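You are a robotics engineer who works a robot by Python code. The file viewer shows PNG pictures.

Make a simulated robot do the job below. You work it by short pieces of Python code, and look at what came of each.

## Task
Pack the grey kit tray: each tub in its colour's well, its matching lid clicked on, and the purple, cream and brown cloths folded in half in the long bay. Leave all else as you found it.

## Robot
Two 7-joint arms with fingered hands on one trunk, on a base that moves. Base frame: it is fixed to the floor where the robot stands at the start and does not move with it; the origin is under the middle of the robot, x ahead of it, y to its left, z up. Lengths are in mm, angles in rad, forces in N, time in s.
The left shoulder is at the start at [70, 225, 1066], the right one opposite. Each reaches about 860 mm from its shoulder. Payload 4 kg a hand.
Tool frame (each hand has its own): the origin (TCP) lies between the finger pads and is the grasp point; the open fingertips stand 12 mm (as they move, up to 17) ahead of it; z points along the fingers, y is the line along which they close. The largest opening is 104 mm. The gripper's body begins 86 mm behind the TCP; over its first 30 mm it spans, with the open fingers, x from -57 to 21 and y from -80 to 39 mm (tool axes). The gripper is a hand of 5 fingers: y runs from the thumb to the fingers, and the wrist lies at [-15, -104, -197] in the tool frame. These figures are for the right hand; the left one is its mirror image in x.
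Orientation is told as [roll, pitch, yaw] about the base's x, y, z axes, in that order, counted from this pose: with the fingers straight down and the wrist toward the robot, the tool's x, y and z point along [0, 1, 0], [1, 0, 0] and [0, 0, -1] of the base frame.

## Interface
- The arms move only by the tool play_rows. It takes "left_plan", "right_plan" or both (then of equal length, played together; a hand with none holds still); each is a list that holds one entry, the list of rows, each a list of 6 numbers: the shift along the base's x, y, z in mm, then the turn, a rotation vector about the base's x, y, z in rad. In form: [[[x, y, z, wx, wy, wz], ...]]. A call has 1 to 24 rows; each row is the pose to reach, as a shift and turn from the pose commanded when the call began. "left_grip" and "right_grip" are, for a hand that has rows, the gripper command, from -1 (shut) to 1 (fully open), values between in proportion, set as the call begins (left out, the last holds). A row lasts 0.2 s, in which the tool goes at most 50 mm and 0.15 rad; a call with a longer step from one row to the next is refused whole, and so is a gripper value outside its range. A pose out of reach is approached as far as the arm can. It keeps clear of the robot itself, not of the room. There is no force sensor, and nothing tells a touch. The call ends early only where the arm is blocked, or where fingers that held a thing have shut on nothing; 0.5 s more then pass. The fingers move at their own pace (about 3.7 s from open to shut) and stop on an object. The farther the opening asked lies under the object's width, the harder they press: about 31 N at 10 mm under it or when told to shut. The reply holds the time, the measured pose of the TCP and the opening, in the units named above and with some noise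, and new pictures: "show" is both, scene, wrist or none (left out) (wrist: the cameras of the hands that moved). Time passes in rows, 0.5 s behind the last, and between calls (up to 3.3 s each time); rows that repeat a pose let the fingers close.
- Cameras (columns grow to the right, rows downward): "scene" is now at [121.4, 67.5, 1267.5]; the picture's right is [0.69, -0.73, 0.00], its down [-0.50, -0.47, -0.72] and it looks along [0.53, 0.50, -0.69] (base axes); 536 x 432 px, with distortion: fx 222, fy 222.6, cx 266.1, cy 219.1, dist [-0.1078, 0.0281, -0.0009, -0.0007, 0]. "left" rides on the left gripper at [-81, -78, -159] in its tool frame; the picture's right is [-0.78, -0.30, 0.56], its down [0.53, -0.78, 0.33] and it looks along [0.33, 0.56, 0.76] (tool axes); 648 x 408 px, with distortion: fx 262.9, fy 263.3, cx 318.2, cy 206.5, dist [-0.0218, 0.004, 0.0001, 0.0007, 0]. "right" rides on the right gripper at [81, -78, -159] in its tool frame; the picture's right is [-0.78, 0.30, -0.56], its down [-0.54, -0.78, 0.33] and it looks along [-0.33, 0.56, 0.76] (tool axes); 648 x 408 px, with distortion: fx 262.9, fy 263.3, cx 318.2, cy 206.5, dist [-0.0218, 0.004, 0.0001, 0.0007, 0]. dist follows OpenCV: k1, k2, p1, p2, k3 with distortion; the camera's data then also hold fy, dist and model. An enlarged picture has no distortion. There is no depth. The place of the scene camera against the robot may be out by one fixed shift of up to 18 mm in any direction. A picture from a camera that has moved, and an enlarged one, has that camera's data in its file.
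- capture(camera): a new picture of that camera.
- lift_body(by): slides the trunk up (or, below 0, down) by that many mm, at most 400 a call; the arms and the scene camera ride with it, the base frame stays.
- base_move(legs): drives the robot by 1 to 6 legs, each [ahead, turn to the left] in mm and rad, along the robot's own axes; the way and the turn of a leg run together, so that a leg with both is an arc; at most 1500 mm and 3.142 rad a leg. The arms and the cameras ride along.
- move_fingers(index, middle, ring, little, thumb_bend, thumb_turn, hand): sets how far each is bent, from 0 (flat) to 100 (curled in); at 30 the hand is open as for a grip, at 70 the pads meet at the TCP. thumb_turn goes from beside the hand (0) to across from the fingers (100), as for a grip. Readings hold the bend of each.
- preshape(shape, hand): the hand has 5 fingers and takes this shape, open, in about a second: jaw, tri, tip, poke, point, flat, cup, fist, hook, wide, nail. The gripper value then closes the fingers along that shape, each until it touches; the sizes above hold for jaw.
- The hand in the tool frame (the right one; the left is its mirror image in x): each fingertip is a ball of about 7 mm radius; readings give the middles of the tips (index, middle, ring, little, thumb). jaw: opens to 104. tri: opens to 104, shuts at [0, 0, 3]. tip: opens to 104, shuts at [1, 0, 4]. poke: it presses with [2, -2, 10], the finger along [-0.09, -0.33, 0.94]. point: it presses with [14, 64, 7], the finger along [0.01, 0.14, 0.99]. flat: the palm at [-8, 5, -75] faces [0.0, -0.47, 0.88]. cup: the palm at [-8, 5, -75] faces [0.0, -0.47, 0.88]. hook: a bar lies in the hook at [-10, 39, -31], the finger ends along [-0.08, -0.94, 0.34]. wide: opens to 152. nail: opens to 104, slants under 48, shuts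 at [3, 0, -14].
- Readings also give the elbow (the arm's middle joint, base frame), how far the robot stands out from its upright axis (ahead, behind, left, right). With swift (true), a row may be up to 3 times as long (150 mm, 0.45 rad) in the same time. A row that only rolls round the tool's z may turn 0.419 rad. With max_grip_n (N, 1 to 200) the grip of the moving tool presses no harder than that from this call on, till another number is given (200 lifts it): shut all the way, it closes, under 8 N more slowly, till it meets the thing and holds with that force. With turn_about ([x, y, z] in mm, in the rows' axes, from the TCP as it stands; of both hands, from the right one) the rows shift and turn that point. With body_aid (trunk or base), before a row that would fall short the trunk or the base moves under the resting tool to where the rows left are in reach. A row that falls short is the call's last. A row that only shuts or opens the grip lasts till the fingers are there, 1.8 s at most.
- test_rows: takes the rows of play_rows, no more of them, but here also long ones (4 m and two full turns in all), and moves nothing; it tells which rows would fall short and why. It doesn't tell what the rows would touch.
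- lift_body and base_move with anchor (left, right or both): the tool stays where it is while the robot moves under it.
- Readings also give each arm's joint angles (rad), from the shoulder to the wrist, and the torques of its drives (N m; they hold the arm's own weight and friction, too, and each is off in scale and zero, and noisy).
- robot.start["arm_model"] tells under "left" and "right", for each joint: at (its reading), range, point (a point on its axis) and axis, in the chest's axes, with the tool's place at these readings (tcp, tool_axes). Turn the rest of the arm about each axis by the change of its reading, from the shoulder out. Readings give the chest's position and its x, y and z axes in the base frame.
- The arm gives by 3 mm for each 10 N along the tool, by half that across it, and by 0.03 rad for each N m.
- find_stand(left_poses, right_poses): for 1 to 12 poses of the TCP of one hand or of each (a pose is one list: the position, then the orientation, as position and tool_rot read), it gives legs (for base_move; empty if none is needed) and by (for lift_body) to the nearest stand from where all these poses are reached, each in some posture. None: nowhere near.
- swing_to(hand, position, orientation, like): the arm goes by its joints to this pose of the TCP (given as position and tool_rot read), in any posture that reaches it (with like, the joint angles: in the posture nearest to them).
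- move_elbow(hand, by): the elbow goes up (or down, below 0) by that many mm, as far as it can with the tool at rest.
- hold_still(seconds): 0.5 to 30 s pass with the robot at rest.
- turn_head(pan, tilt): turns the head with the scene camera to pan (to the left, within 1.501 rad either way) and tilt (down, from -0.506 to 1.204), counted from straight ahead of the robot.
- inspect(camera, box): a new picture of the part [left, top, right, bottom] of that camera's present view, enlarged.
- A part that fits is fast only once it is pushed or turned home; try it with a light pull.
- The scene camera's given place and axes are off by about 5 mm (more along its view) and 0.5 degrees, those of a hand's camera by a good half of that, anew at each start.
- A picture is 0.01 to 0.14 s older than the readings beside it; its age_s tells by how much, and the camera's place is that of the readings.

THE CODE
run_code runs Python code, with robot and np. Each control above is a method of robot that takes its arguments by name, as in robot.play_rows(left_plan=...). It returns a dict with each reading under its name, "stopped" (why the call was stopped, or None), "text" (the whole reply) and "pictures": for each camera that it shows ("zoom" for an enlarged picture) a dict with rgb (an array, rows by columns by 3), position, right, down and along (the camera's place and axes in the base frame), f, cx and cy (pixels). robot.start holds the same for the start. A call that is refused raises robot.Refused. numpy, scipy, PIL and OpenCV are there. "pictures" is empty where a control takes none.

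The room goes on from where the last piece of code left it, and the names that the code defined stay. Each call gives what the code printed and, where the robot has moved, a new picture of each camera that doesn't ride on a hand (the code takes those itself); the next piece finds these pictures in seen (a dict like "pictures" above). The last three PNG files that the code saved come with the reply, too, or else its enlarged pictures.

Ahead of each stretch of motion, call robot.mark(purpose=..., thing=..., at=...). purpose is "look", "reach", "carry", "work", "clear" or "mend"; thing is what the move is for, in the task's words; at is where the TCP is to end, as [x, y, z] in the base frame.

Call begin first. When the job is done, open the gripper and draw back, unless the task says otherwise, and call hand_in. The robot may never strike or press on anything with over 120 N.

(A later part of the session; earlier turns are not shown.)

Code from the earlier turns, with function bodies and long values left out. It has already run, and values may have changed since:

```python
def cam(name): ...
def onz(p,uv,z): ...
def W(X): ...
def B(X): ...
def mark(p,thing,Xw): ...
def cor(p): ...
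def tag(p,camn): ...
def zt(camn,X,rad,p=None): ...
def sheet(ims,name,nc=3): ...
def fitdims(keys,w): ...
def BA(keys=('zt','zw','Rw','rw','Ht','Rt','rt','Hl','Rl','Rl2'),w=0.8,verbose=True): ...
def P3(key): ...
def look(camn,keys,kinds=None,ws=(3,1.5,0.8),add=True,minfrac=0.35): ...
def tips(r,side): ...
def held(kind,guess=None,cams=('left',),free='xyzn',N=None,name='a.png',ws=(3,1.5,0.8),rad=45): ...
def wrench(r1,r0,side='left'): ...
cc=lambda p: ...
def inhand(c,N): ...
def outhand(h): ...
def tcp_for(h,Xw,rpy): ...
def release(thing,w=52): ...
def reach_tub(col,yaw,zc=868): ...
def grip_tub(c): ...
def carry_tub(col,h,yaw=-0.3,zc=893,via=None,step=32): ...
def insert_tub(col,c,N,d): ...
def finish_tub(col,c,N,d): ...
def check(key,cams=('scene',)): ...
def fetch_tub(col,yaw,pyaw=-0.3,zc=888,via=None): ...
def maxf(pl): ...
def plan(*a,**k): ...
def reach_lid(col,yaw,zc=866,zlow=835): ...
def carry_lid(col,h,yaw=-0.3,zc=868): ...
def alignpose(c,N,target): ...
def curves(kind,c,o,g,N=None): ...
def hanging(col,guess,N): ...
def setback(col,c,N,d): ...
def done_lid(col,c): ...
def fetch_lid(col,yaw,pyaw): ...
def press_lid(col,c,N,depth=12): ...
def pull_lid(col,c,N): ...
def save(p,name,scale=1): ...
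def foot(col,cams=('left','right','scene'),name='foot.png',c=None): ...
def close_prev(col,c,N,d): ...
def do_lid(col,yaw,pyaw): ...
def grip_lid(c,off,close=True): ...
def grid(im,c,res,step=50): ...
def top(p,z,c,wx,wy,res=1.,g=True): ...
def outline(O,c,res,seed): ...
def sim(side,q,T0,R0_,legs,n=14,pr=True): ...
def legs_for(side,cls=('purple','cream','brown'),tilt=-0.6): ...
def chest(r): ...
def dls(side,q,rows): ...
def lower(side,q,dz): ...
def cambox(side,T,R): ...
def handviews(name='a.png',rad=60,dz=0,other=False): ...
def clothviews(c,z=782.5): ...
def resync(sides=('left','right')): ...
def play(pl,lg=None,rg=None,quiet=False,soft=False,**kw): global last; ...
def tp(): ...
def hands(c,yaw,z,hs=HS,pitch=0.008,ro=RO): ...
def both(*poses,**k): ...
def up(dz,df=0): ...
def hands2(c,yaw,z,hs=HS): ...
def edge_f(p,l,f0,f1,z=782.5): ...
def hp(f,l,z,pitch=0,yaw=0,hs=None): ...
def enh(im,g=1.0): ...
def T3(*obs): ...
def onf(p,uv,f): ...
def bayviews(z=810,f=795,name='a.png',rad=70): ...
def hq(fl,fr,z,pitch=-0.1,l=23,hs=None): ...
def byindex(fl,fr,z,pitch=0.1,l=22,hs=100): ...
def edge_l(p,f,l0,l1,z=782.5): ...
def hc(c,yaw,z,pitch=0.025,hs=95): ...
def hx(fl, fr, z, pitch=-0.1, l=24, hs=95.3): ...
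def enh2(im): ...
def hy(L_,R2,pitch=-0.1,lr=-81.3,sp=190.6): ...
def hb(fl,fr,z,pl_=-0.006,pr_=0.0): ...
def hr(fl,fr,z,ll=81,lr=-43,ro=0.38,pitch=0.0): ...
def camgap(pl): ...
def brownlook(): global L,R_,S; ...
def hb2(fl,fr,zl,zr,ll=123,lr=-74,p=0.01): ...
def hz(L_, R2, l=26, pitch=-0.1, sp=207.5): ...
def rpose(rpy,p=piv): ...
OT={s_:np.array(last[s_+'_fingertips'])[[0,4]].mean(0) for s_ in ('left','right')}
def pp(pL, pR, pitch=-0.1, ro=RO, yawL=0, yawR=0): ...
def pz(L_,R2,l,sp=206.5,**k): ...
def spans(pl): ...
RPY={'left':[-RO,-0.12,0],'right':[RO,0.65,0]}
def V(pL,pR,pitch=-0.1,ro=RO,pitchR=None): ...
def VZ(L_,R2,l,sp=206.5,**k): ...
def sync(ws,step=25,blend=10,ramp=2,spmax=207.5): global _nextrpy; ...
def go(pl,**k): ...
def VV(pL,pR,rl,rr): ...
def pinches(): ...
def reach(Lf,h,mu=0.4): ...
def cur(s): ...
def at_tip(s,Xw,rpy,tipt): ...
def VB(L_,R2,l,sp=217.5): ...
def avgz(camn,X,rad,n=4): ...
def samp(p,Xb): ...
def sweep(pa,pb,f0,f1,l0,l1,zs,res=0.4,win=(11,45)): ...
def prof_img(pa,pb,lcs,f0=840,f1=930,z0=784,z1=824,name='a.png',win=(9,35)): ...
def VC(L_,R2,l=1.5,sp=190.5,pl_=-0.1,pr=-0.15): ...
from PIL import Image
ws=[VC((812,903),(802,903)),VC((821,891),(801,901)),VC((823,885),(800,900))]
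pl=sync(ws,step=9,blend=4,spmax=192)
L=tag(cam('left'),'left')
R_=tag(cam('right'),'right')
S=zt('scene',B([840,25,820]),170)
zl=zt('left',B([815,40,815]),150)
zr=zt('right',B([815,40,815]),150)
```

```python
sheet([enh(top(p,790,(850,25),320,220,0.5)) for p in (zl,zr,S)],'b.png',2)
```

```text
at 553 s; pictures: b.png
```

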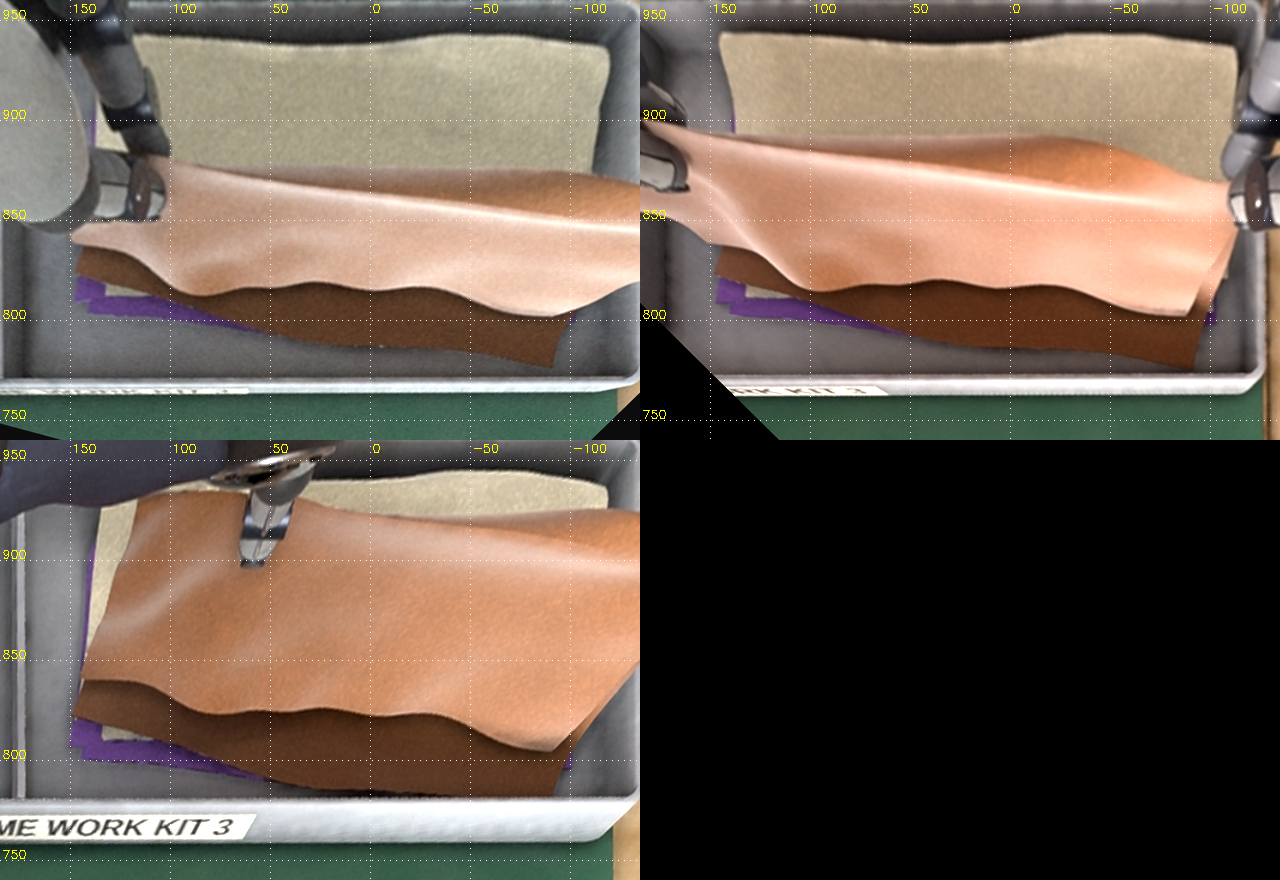

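```python
ws=[VC((827,879),(797,891)),VC((835,871),(799,881))]
pl=sync(ws,step=8,blend=4,spmax=192)
print(len(pl['left']),spans(pl),maxf(pl),camgap(pl))
mark('work','brown cloth',[835,95,871])
r=go(pl)
print(pinches())
def look3(z=790):
    global zl,zr,S
    S=zt('scene',B([840,25,810]),170);zl=zt('left',B([835,30,805]),160);zr=zt('right',B([835,30,805]),160)
    sheet([enh(top(p,z,(850,25),320,220,0.5)) for p in (zl,zr,S)],'b.png',2)
    sheet([zl['rgb'],zr['rgb'],S['rgb']],'a.png',2)
look3()
```

```text
5 [190. 190. 190. 190. 191.] 899.5387377740312 [48. 47. 47. 46. 46.]
left at [837.7  97.7 875.5] err [0.1 0.9 0.8] [-0.003 -0.001 -0.002] w 0.0 elbow [ 607.  457. 1082.] t 554.5
right at [799.9 -92.6 885.6] err [-0.1  0.2  0.2] [ 0.005 -0.004  0.003] w 0.0 elbow [ 382. -258. 1116.] t 554.5
[array([835.074,  95.811, 871.77 ]), array([798.901, -91.67 , 881.194])]
at 555 s; pictures: scene, b.png, a.png
```

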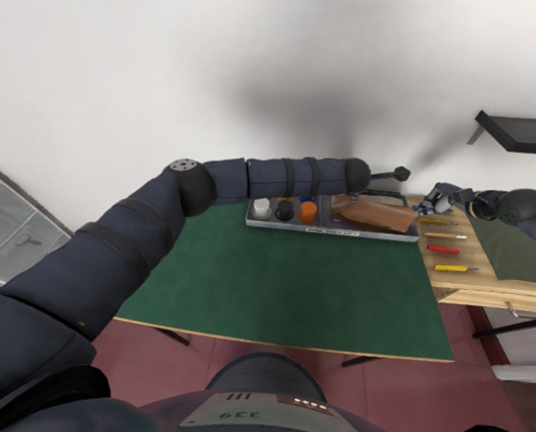

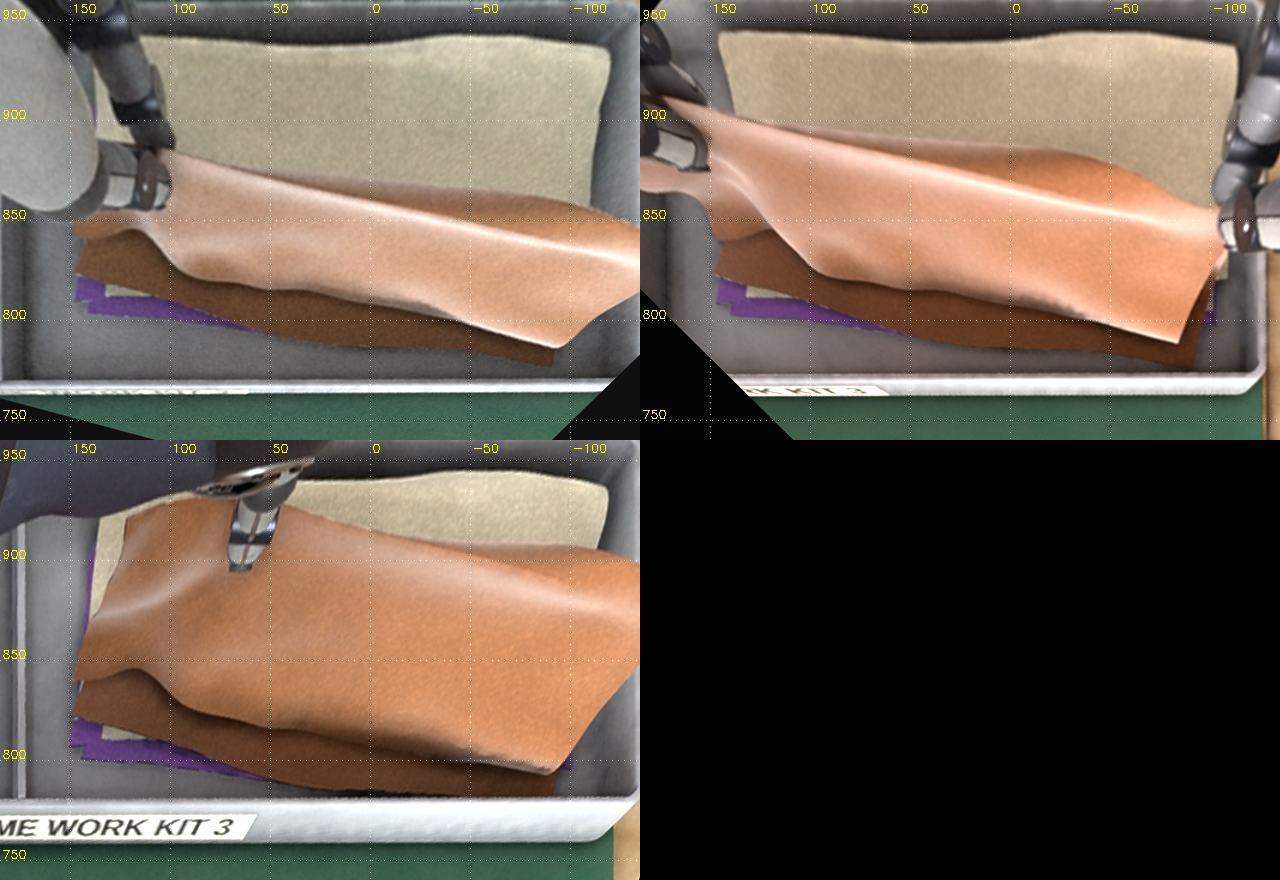

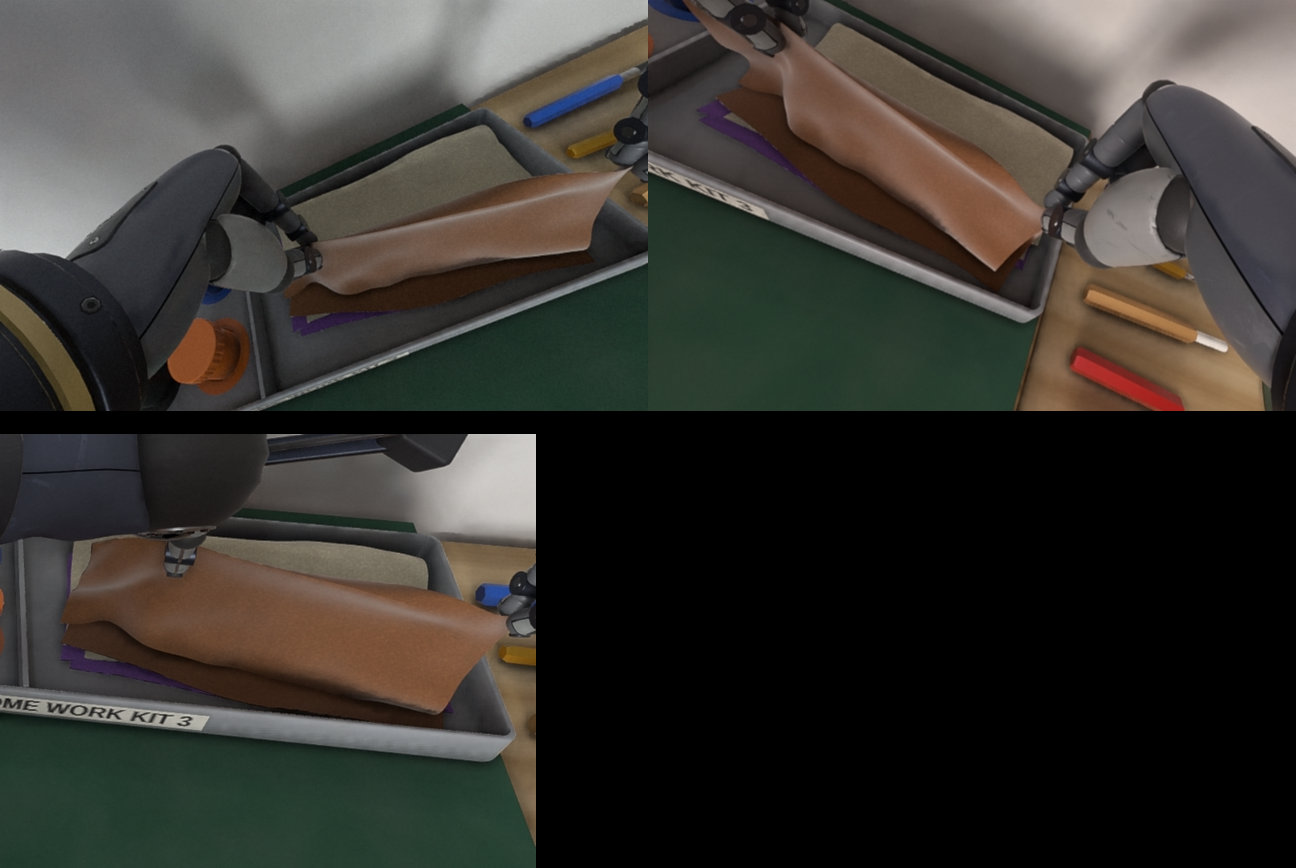

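```python
P=[zt('scene',B([805,-10,797]),60),zt('left',B([805,-10,797]),60),zt('right',B([805,-10,797]),60),zt('right',B([830,120,810]),70),zt('scene',B([830,120,810]),70),zt('left',B([830,120,810]),70)]
sheet([enh(p['rgb']) for p in P],'a.png',3)
prof_img(cor(avgz('left',B([815,10,815]),80)),cor(avgz('right',B([815,10,815]),80)),[70,30,-10,-50],780,850,784,870,name='b.png')
```

```text
at 555 s; pictures: a.png, b.png
```

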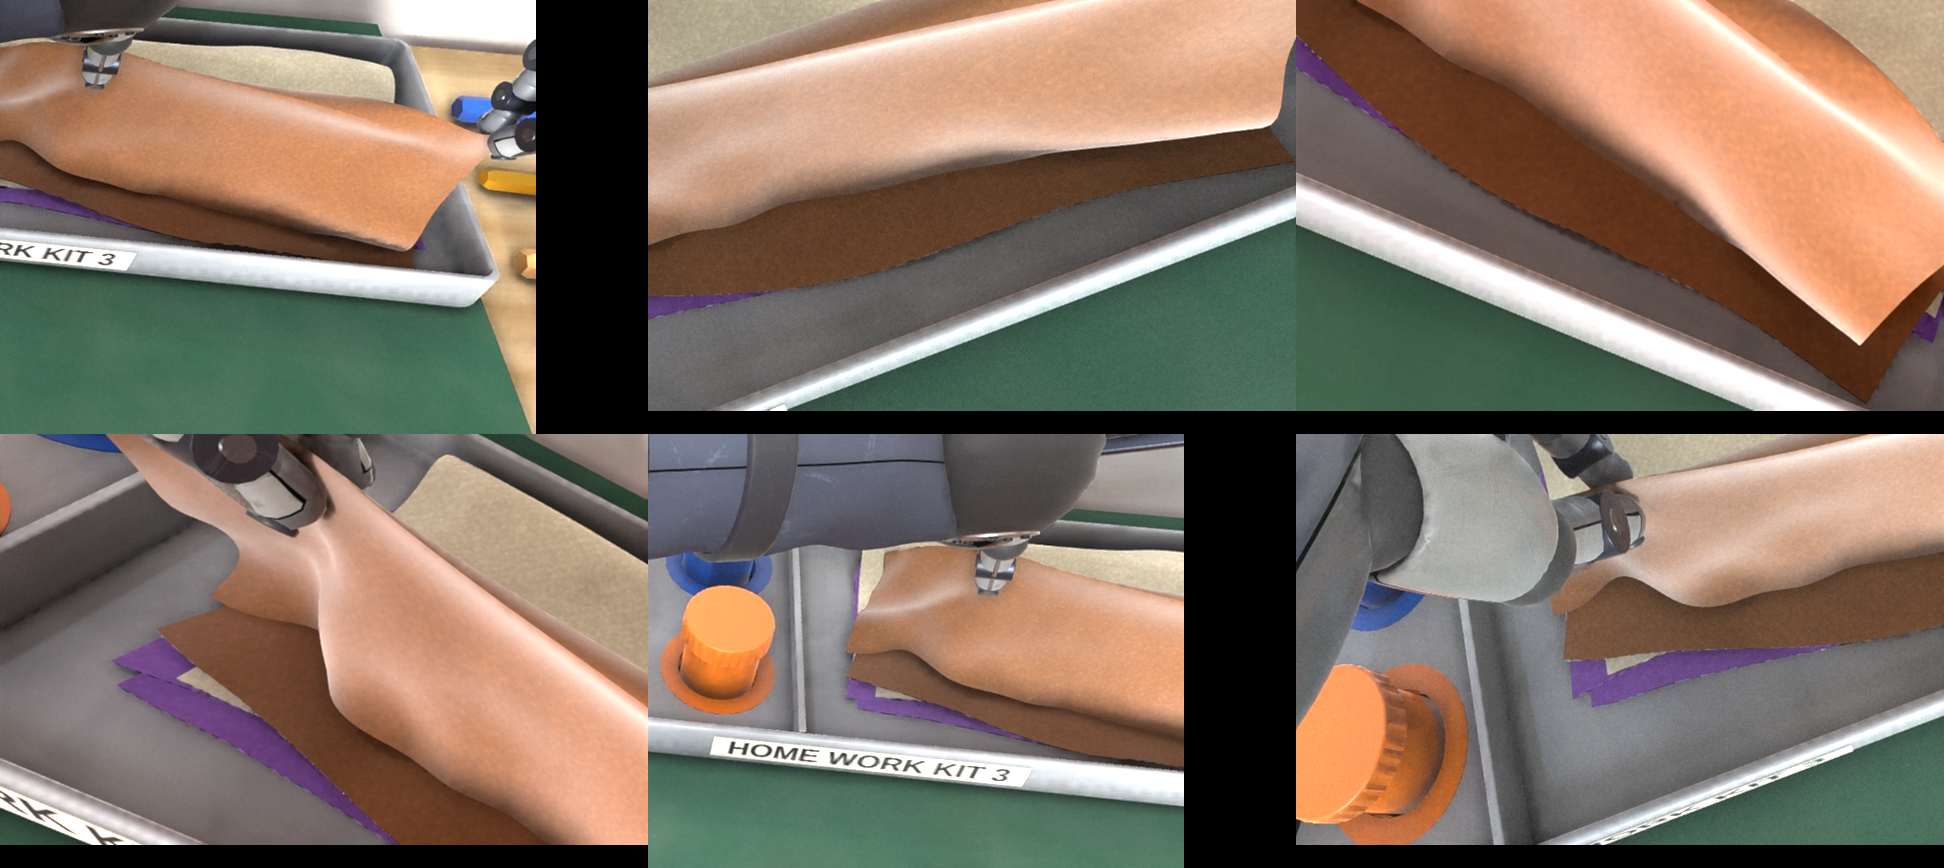

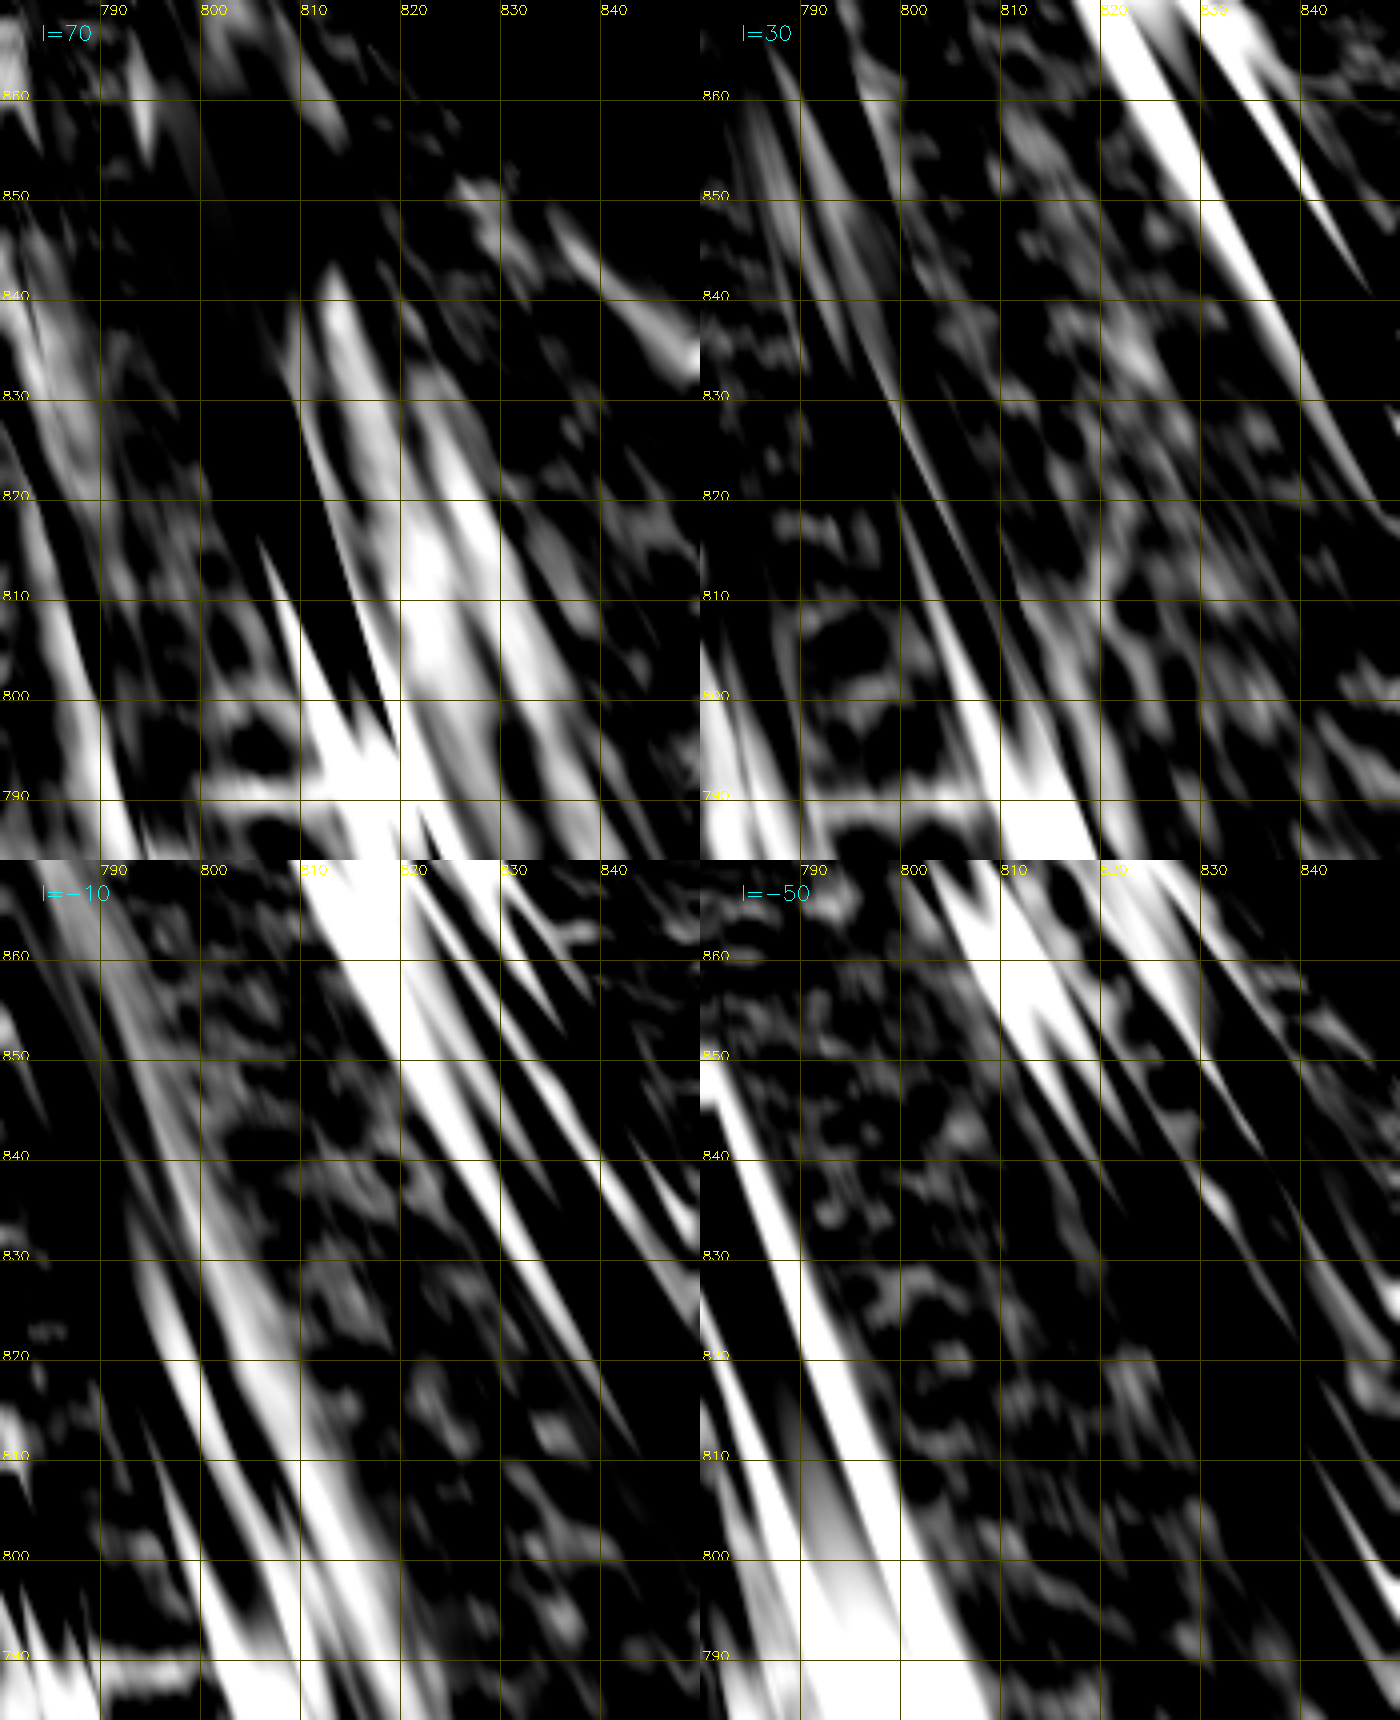

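```python
print([round(reach(107,h)) for h in (104,96,86,74,62,50,38,26)],[round(reach(88,h)) for h in (85,78,70,60,50,40,30,20)])
ws=[VC((829,885),(796,899)),VC((820,890),(780,906))]
pl=sync(ws,step=11,blend=4,spmax=192)
print(len(pl['left']),spans(pl),maxf(pl),camgap(pl))
mark('mend','brown cloth',[780,-92,906])
r=go(pl)
print(pinches())
look3()
```

```text
[7, 21, 36, 51, 65, 77, 87, 96] [7, 19, 30, 43, 54, 64, 73, 80]
6 [190. 190. 190. 190. 190. 191.] 898.5783574161791 [46. 46. 46. 46. 45. 45.]
left at [822.6  97.3 894.5] err [-0.1  1.1  0.8] [-0.003 -0.001 -0.002] w 0.0 elbow [ 610.  463. 1089.] t 556.3
right at [780.9 -91.9 911.1] err [-0.1  0.3  0.7] [ 0.005 -0.004  0.003] w 0.0 elbow [ 363. -263. 1127.] t 556.3
[array([819.941,  95.341, 890.77 ]), array([779.938, -90.947, 906.694])]
at 557 s; pictures: scene, b.png, a.png
```

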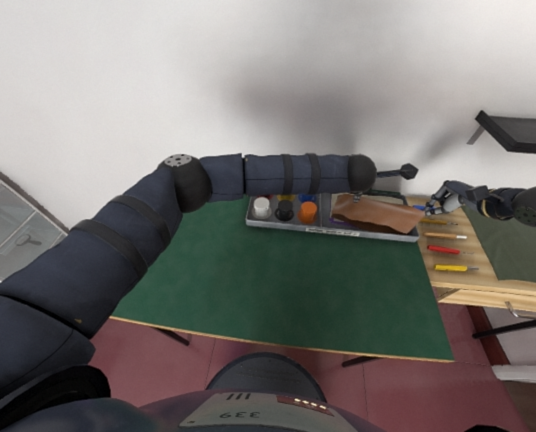

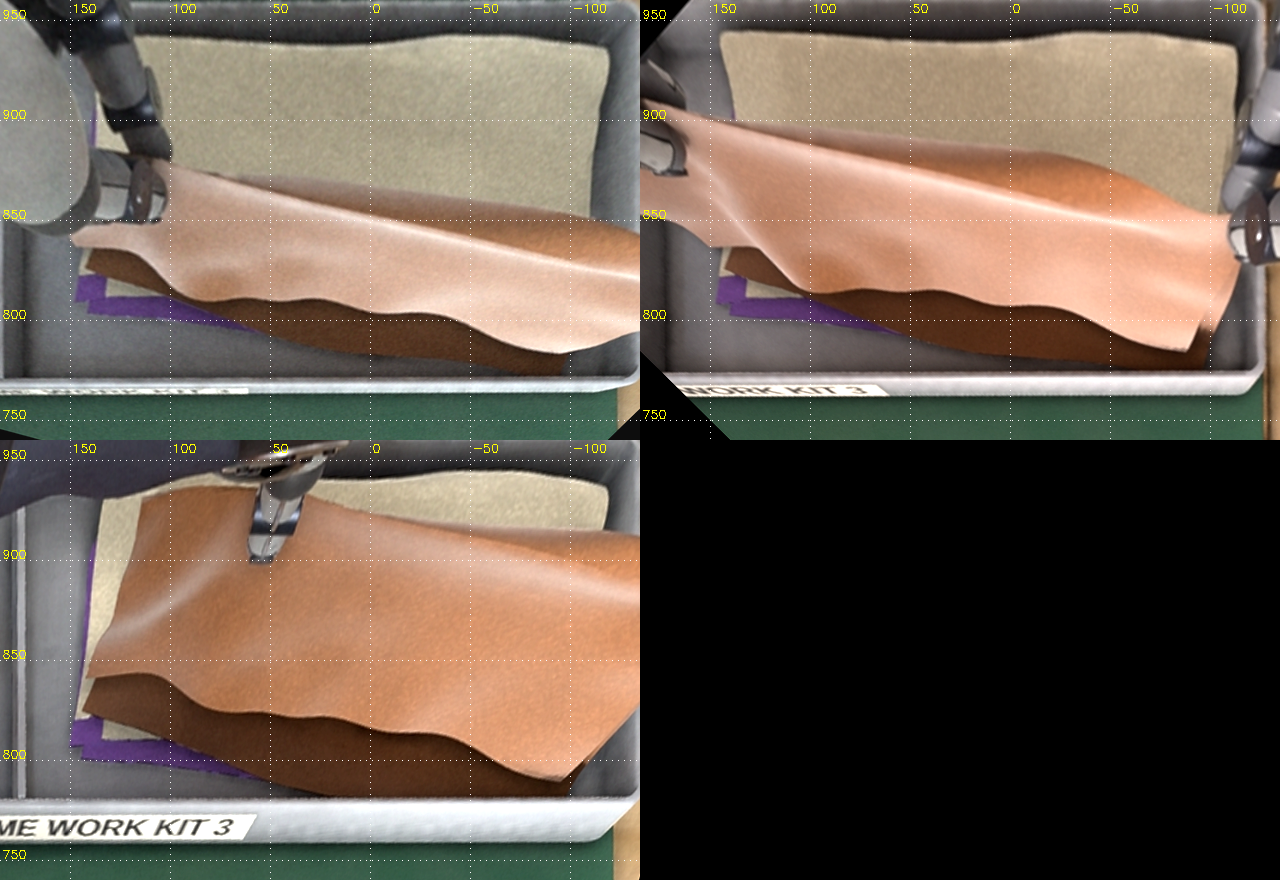

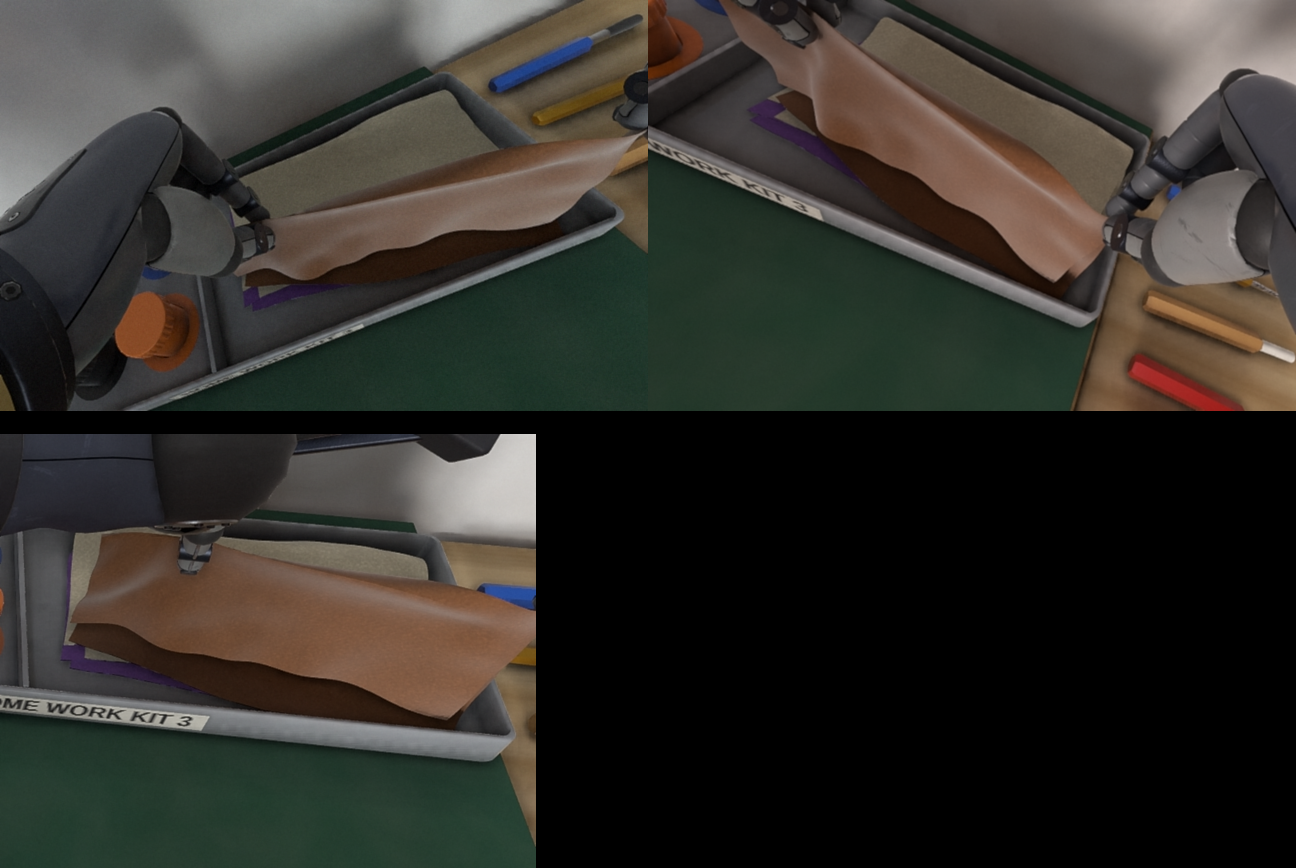

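```python
ws=[VC((819,920),(780,906)),VC((810,947),(781,906)),VC((795,956),(782,906)),VC((780,956),(782,906))]
pl=sync(ws,step=18,blend=5,spmax=192)
print(len(pl['left']),spans(pl),maxf(pl),camgap(pl))
t=robot.test_rows(left_plan=[pl['left'].tolist()],right_plan=[pl['right'].tolist()]); print(t['text'][:300])
mark('mend','brown cloth',[780,94,956])
r=go(pl)
print(pinches())
look3()
```

```text
8 [190. 190. 190. 190. 190. 190. 190. 190.] 884.3717308052192 [45. 45. 45. 44. 43. 43. 43. 43.]
every row is in reach
left fingertips at the last pose, as now bent (base frame): [[697.0, 375.0, 957.0], [676.0, 397.0, 1014.0], [668.0, 413.0, 1015.0], [662.0, 424.0, 1016.0], [684.0, 373.0, 955.0]]
right fingertips at the last pose, as now bent (base frame): [[764.0, 207.0, 908.0], [759.0, 179.0,
left at [782.5  95.8 960.3] err [-0.1  0.5  0.6] [-0.003 -0.003  0.   ] w 0.0 elbow [ 616.  473. 1121.] t 559.4
right at [782.3 -90.9 910.6] err [-0.7  0.4  0.2] [ 0.007 -0.004  0.004] w 0.0 elbow [ 364. -263. 1126.] t 559.4
[array([779.904,  93.857, 956.564]), array([781.289, -89.968, 906.196])]
at 560 s; pictures: scene, b.png, a.png
```

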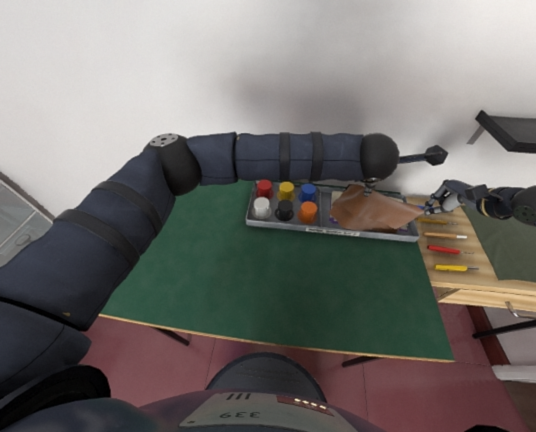

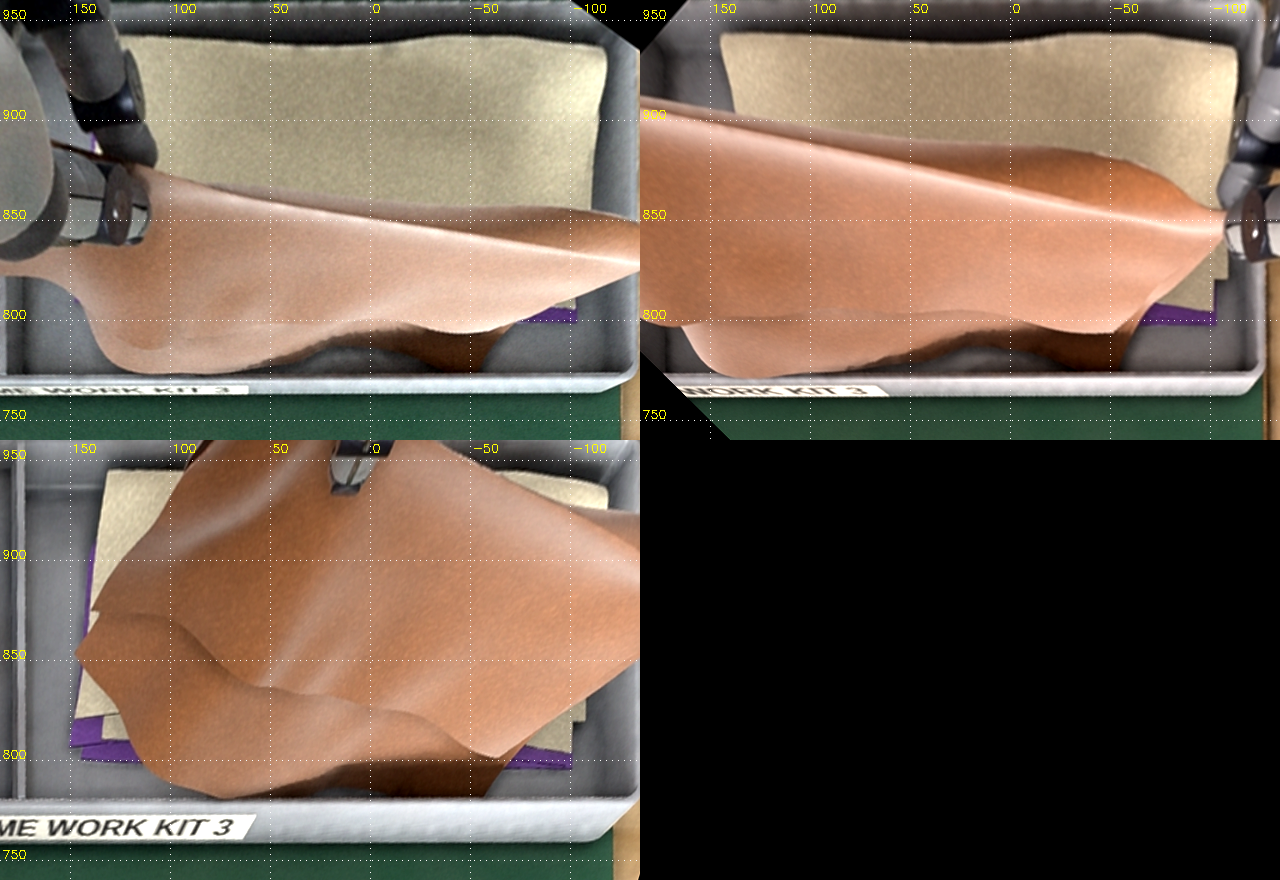

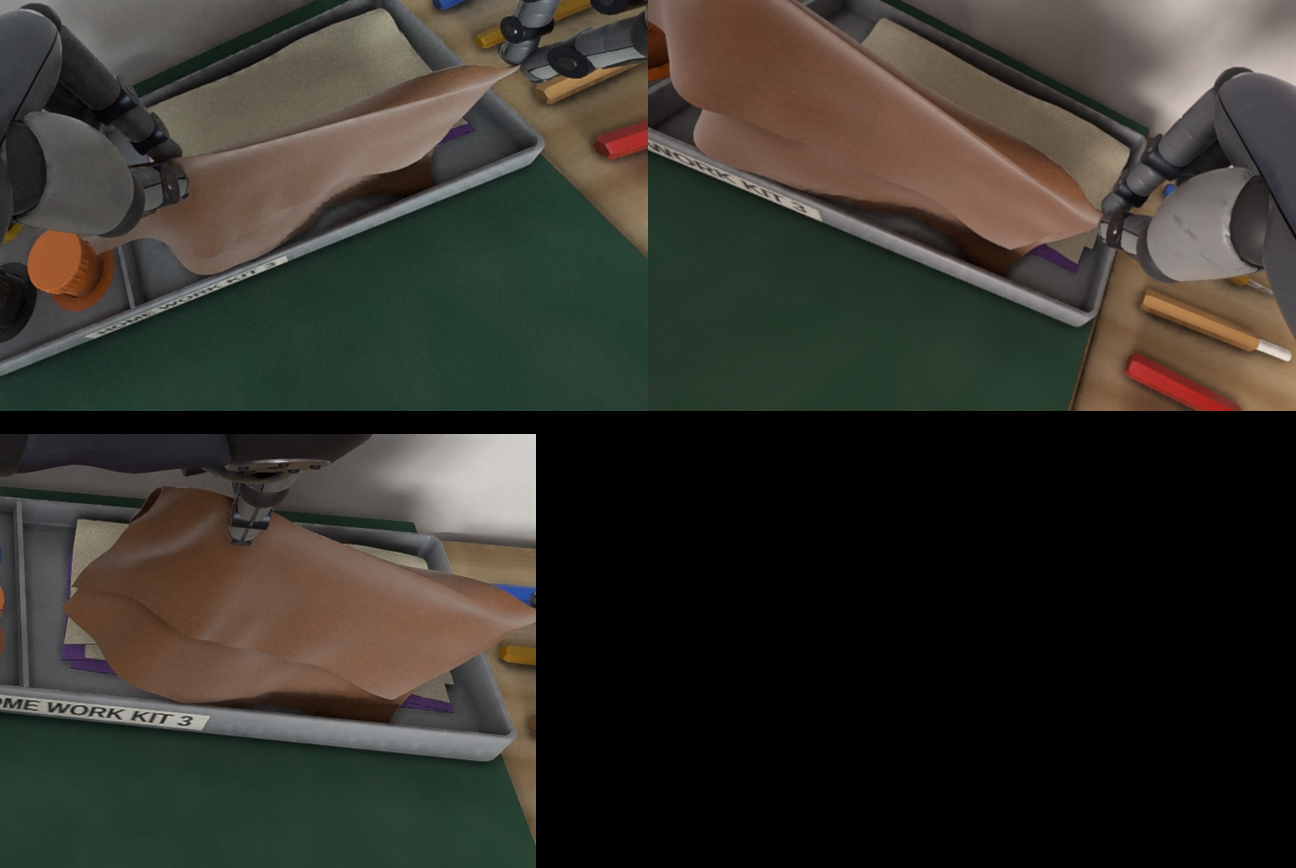

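```python
Ps=zt('scene',B([785,130,845]),60);Pl=zt('left',B([785,140,845]),80);Pr=zt('right',B([785,140,845]),90)
for p,n in ((Ps,'s.png'),(Pl,'l.png'),(Pr,'r.png')): save(enh(p['rgb']),n)
```

```text
at 560 s; pictures: s.png, l.png, r.png
```

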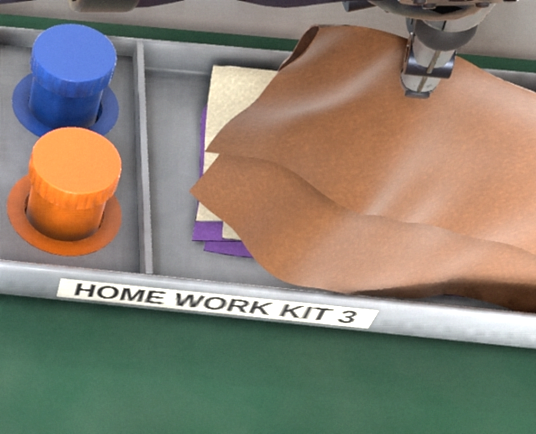

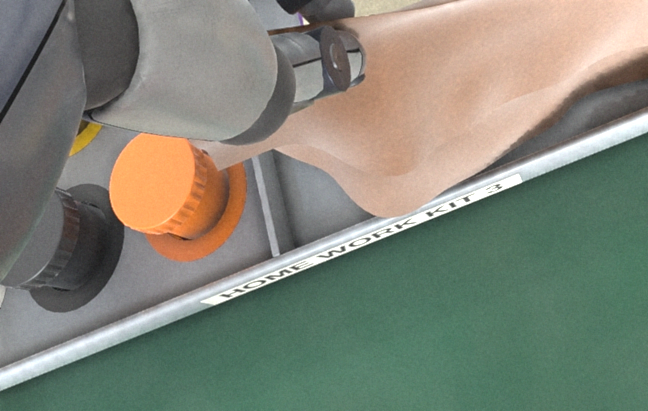

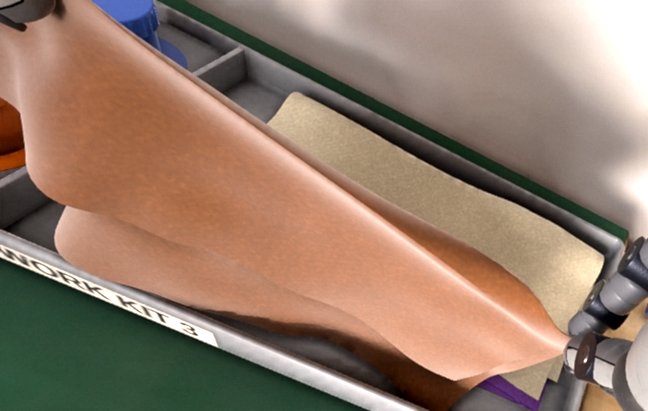

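```python
for a,b in (((192,190),(218,169)),((205,151),(218,169)),((205,151),(190,141)),((192,190),(190,141))):
    print(a,b,T3((Ps,a),(Pl,b)))
for z in (800,810,820,830,840):
    print(z,'farL',W(onz(cor(Ps),(192,190),z)).round(),'wave S',W(onz(cor(Ps),(290,282),z)).round(),'wave L',W(onz(cor(Pl),(395,217),z)).round(),'wave R',W(onz(cor(Pr),(62,260),z)).round())
```

```text
(192, 190) (218, 169) (array([788.3, 170.3, 860.9]), [7.3, 7.3])
(205, 151) (218, 169) (array([786.1, 166.3, 882.6]), [0.1, 0.1])
(205, 151) (190, 141) (array([792.7, 169.4, 885.6]), [7.7, 7.7])
(192, 190) (190, 141) (array([793.9, 173.4, 866.2]), [15.5, 15.5])
800 farL [834. 151. 800.] wave S [777. 104. 800.] wave L [767. 120. 800.] wave R [768. 136. 800.]
810 farL [825. 154. 810.] wave S [769. 108. 810.] wave L [764. 119. 810.] wave R [765. 129. 810.]
820 farL [816. 157. 820.] wave S [762. 111. 820.] wave L [762. 117. 820.] wave R [761. 122. 820.]
830 farL [807. 159. 830.] wave S [754. 115. 830.] wave L [759. 115. 830.] wave R [758. 115. 830.]
840 farL [798. 162. 840.] wave S [746. 118. 840.] wave L [757. 113. 840.] wave R [755. 108. 840.]
at 560 s; pictures: none, as the robot has not moved
```

```python
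ws=[VC((789,953),(804,911)),VC((790,936),(806,909)),VC((792,917),(803,906))]
pl=sync(ws,step=13,blend=4,spmax=192)
print(len(pl['left']),spans(pl),maxf(pl),camgap(pl))
mark('work','brown cloth',[792,96,917])
r=go(pl)
print(pinches())
look3()
```

```text
7 [190. 190. 190. 190. 190. 190. 190.] 856.5387377740311 [43. 44. 45. 47. 48. 49. 49.]
left at [795.1  98.8 921.2] err [0.5 0.4 0.5] [-0.003 -0.001  0.   ] w 0.0 elbow [ 613.  474. 1102.] t 562.0
right at [803.8 -94.2 910.3] err [-0.2  0.1 -0.1] [ 0.005 -0.004  0.003] w 0.0 elbow [ 382. -258. 1120.] t 562.0
[array([792.475,  96.842, 917.47 ]), array([802.77 , -93.307, 905.894])]
at 563 s; pictures: scene, b.png, a.png
```

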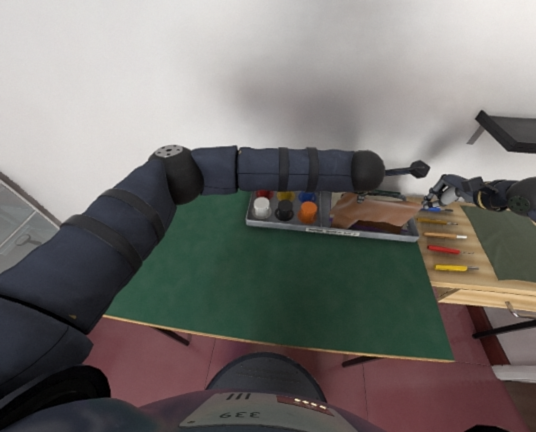

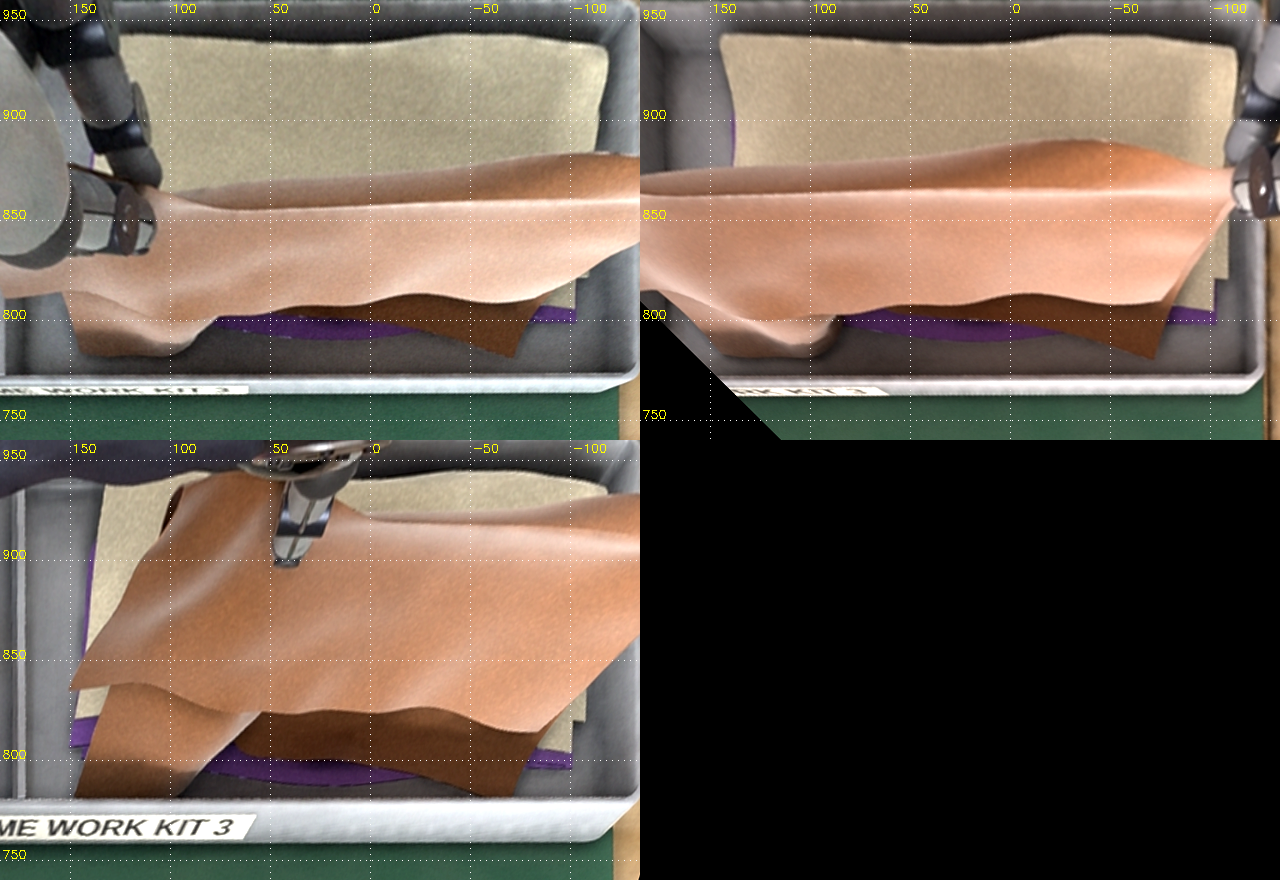

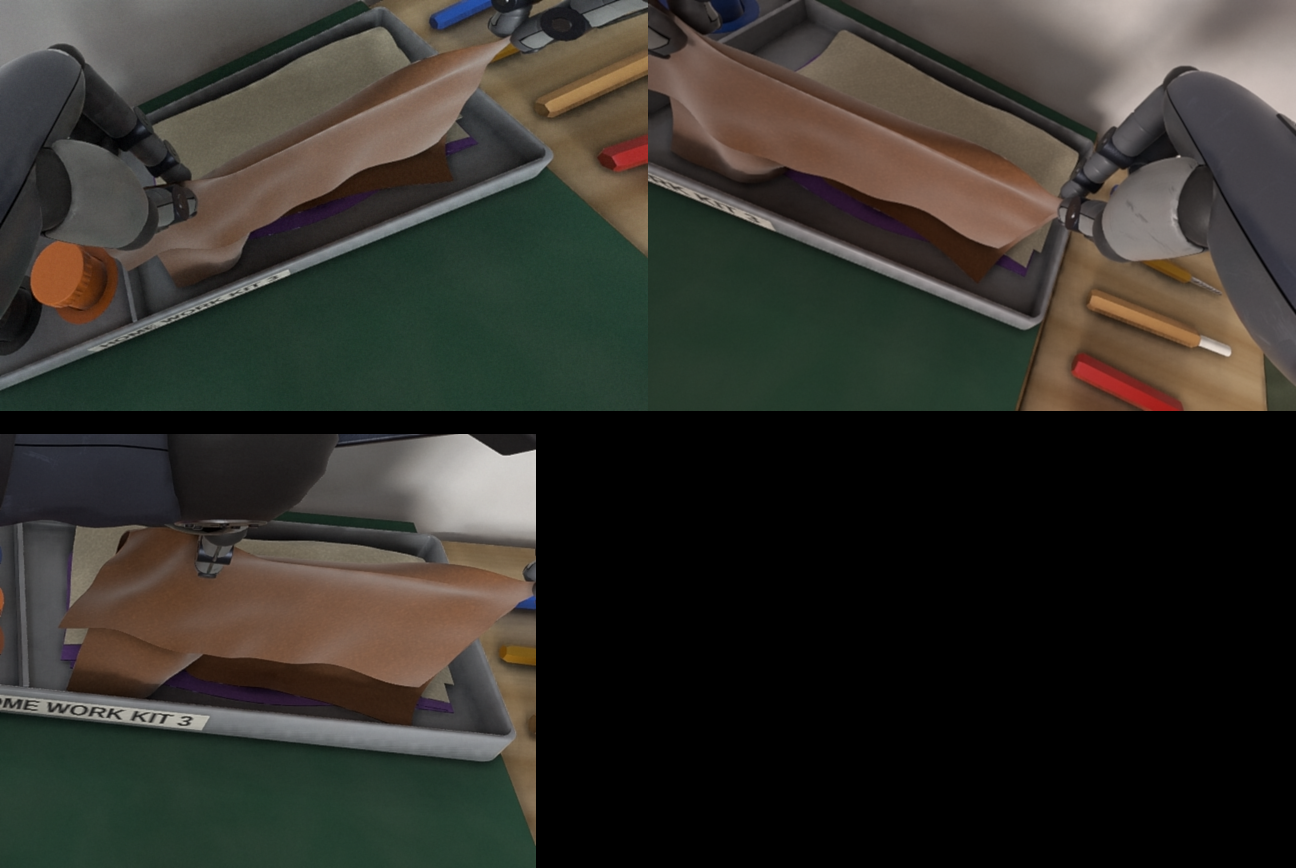

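```python
Ps=zt('scene',B([795,115,810]),45);Pl=avgz('left',B([790,115,800]),50);Pr=avgz('right',B([790,115,800]),50)
for p,n in ((Ps,'s.png'),(Pl,'l.png'),(Pr,'r.png')): save(enh(p['rgb']),n)
```

```text
at 563 s; pictures: s.png, l.png, r.png
```

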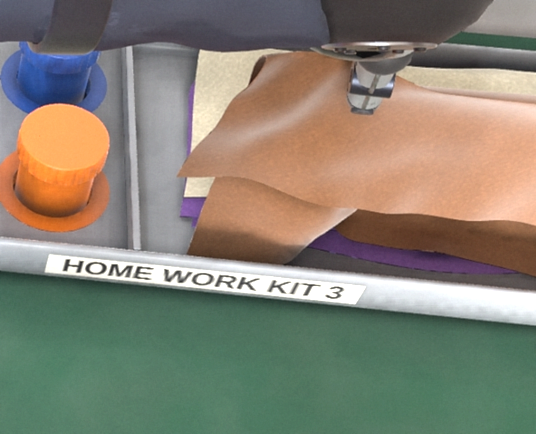

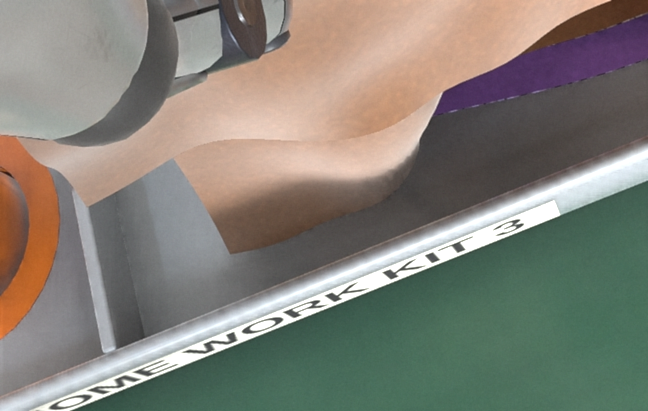

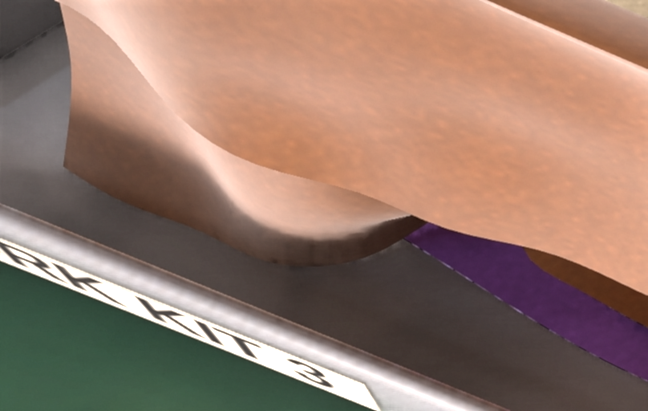

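```python
ws=[VC((803,921),(803,926)),VC((818,923),(806,932))]
pl=sync(ws,step=13,blend=4,spmax=192)
print(len(pl['left']),spans(pl),maxf(pl),camgap(pl))
mark('mend','brown cloth',[806,-93,932])
r=go(pl)
print(pinches())
look3()
```

```text
5 [190. 190. 190. 190. 190.] 882.5387377740311 [49. 49. 50. 49. 49.]
left at [820.5  99.4 927.8] err [-0.1  1.   1.1] [-0.003 -0.001 -0.002] w 0.0 elbow [ 613.  467. 1106.] t 564.3
right at [806.6 -94.5 936.7] err [-0.4 -0.1  0.3] [ 0.005 -0.004  0.003] w 0.0 elbow [ 383. -258. 1128.] t 564.3
[array([817.872,  97.45 , 924.07 ]), array([805.575, -93.556, 932.294])]
at 565 s; pictures: scene, b.png, a.png
```

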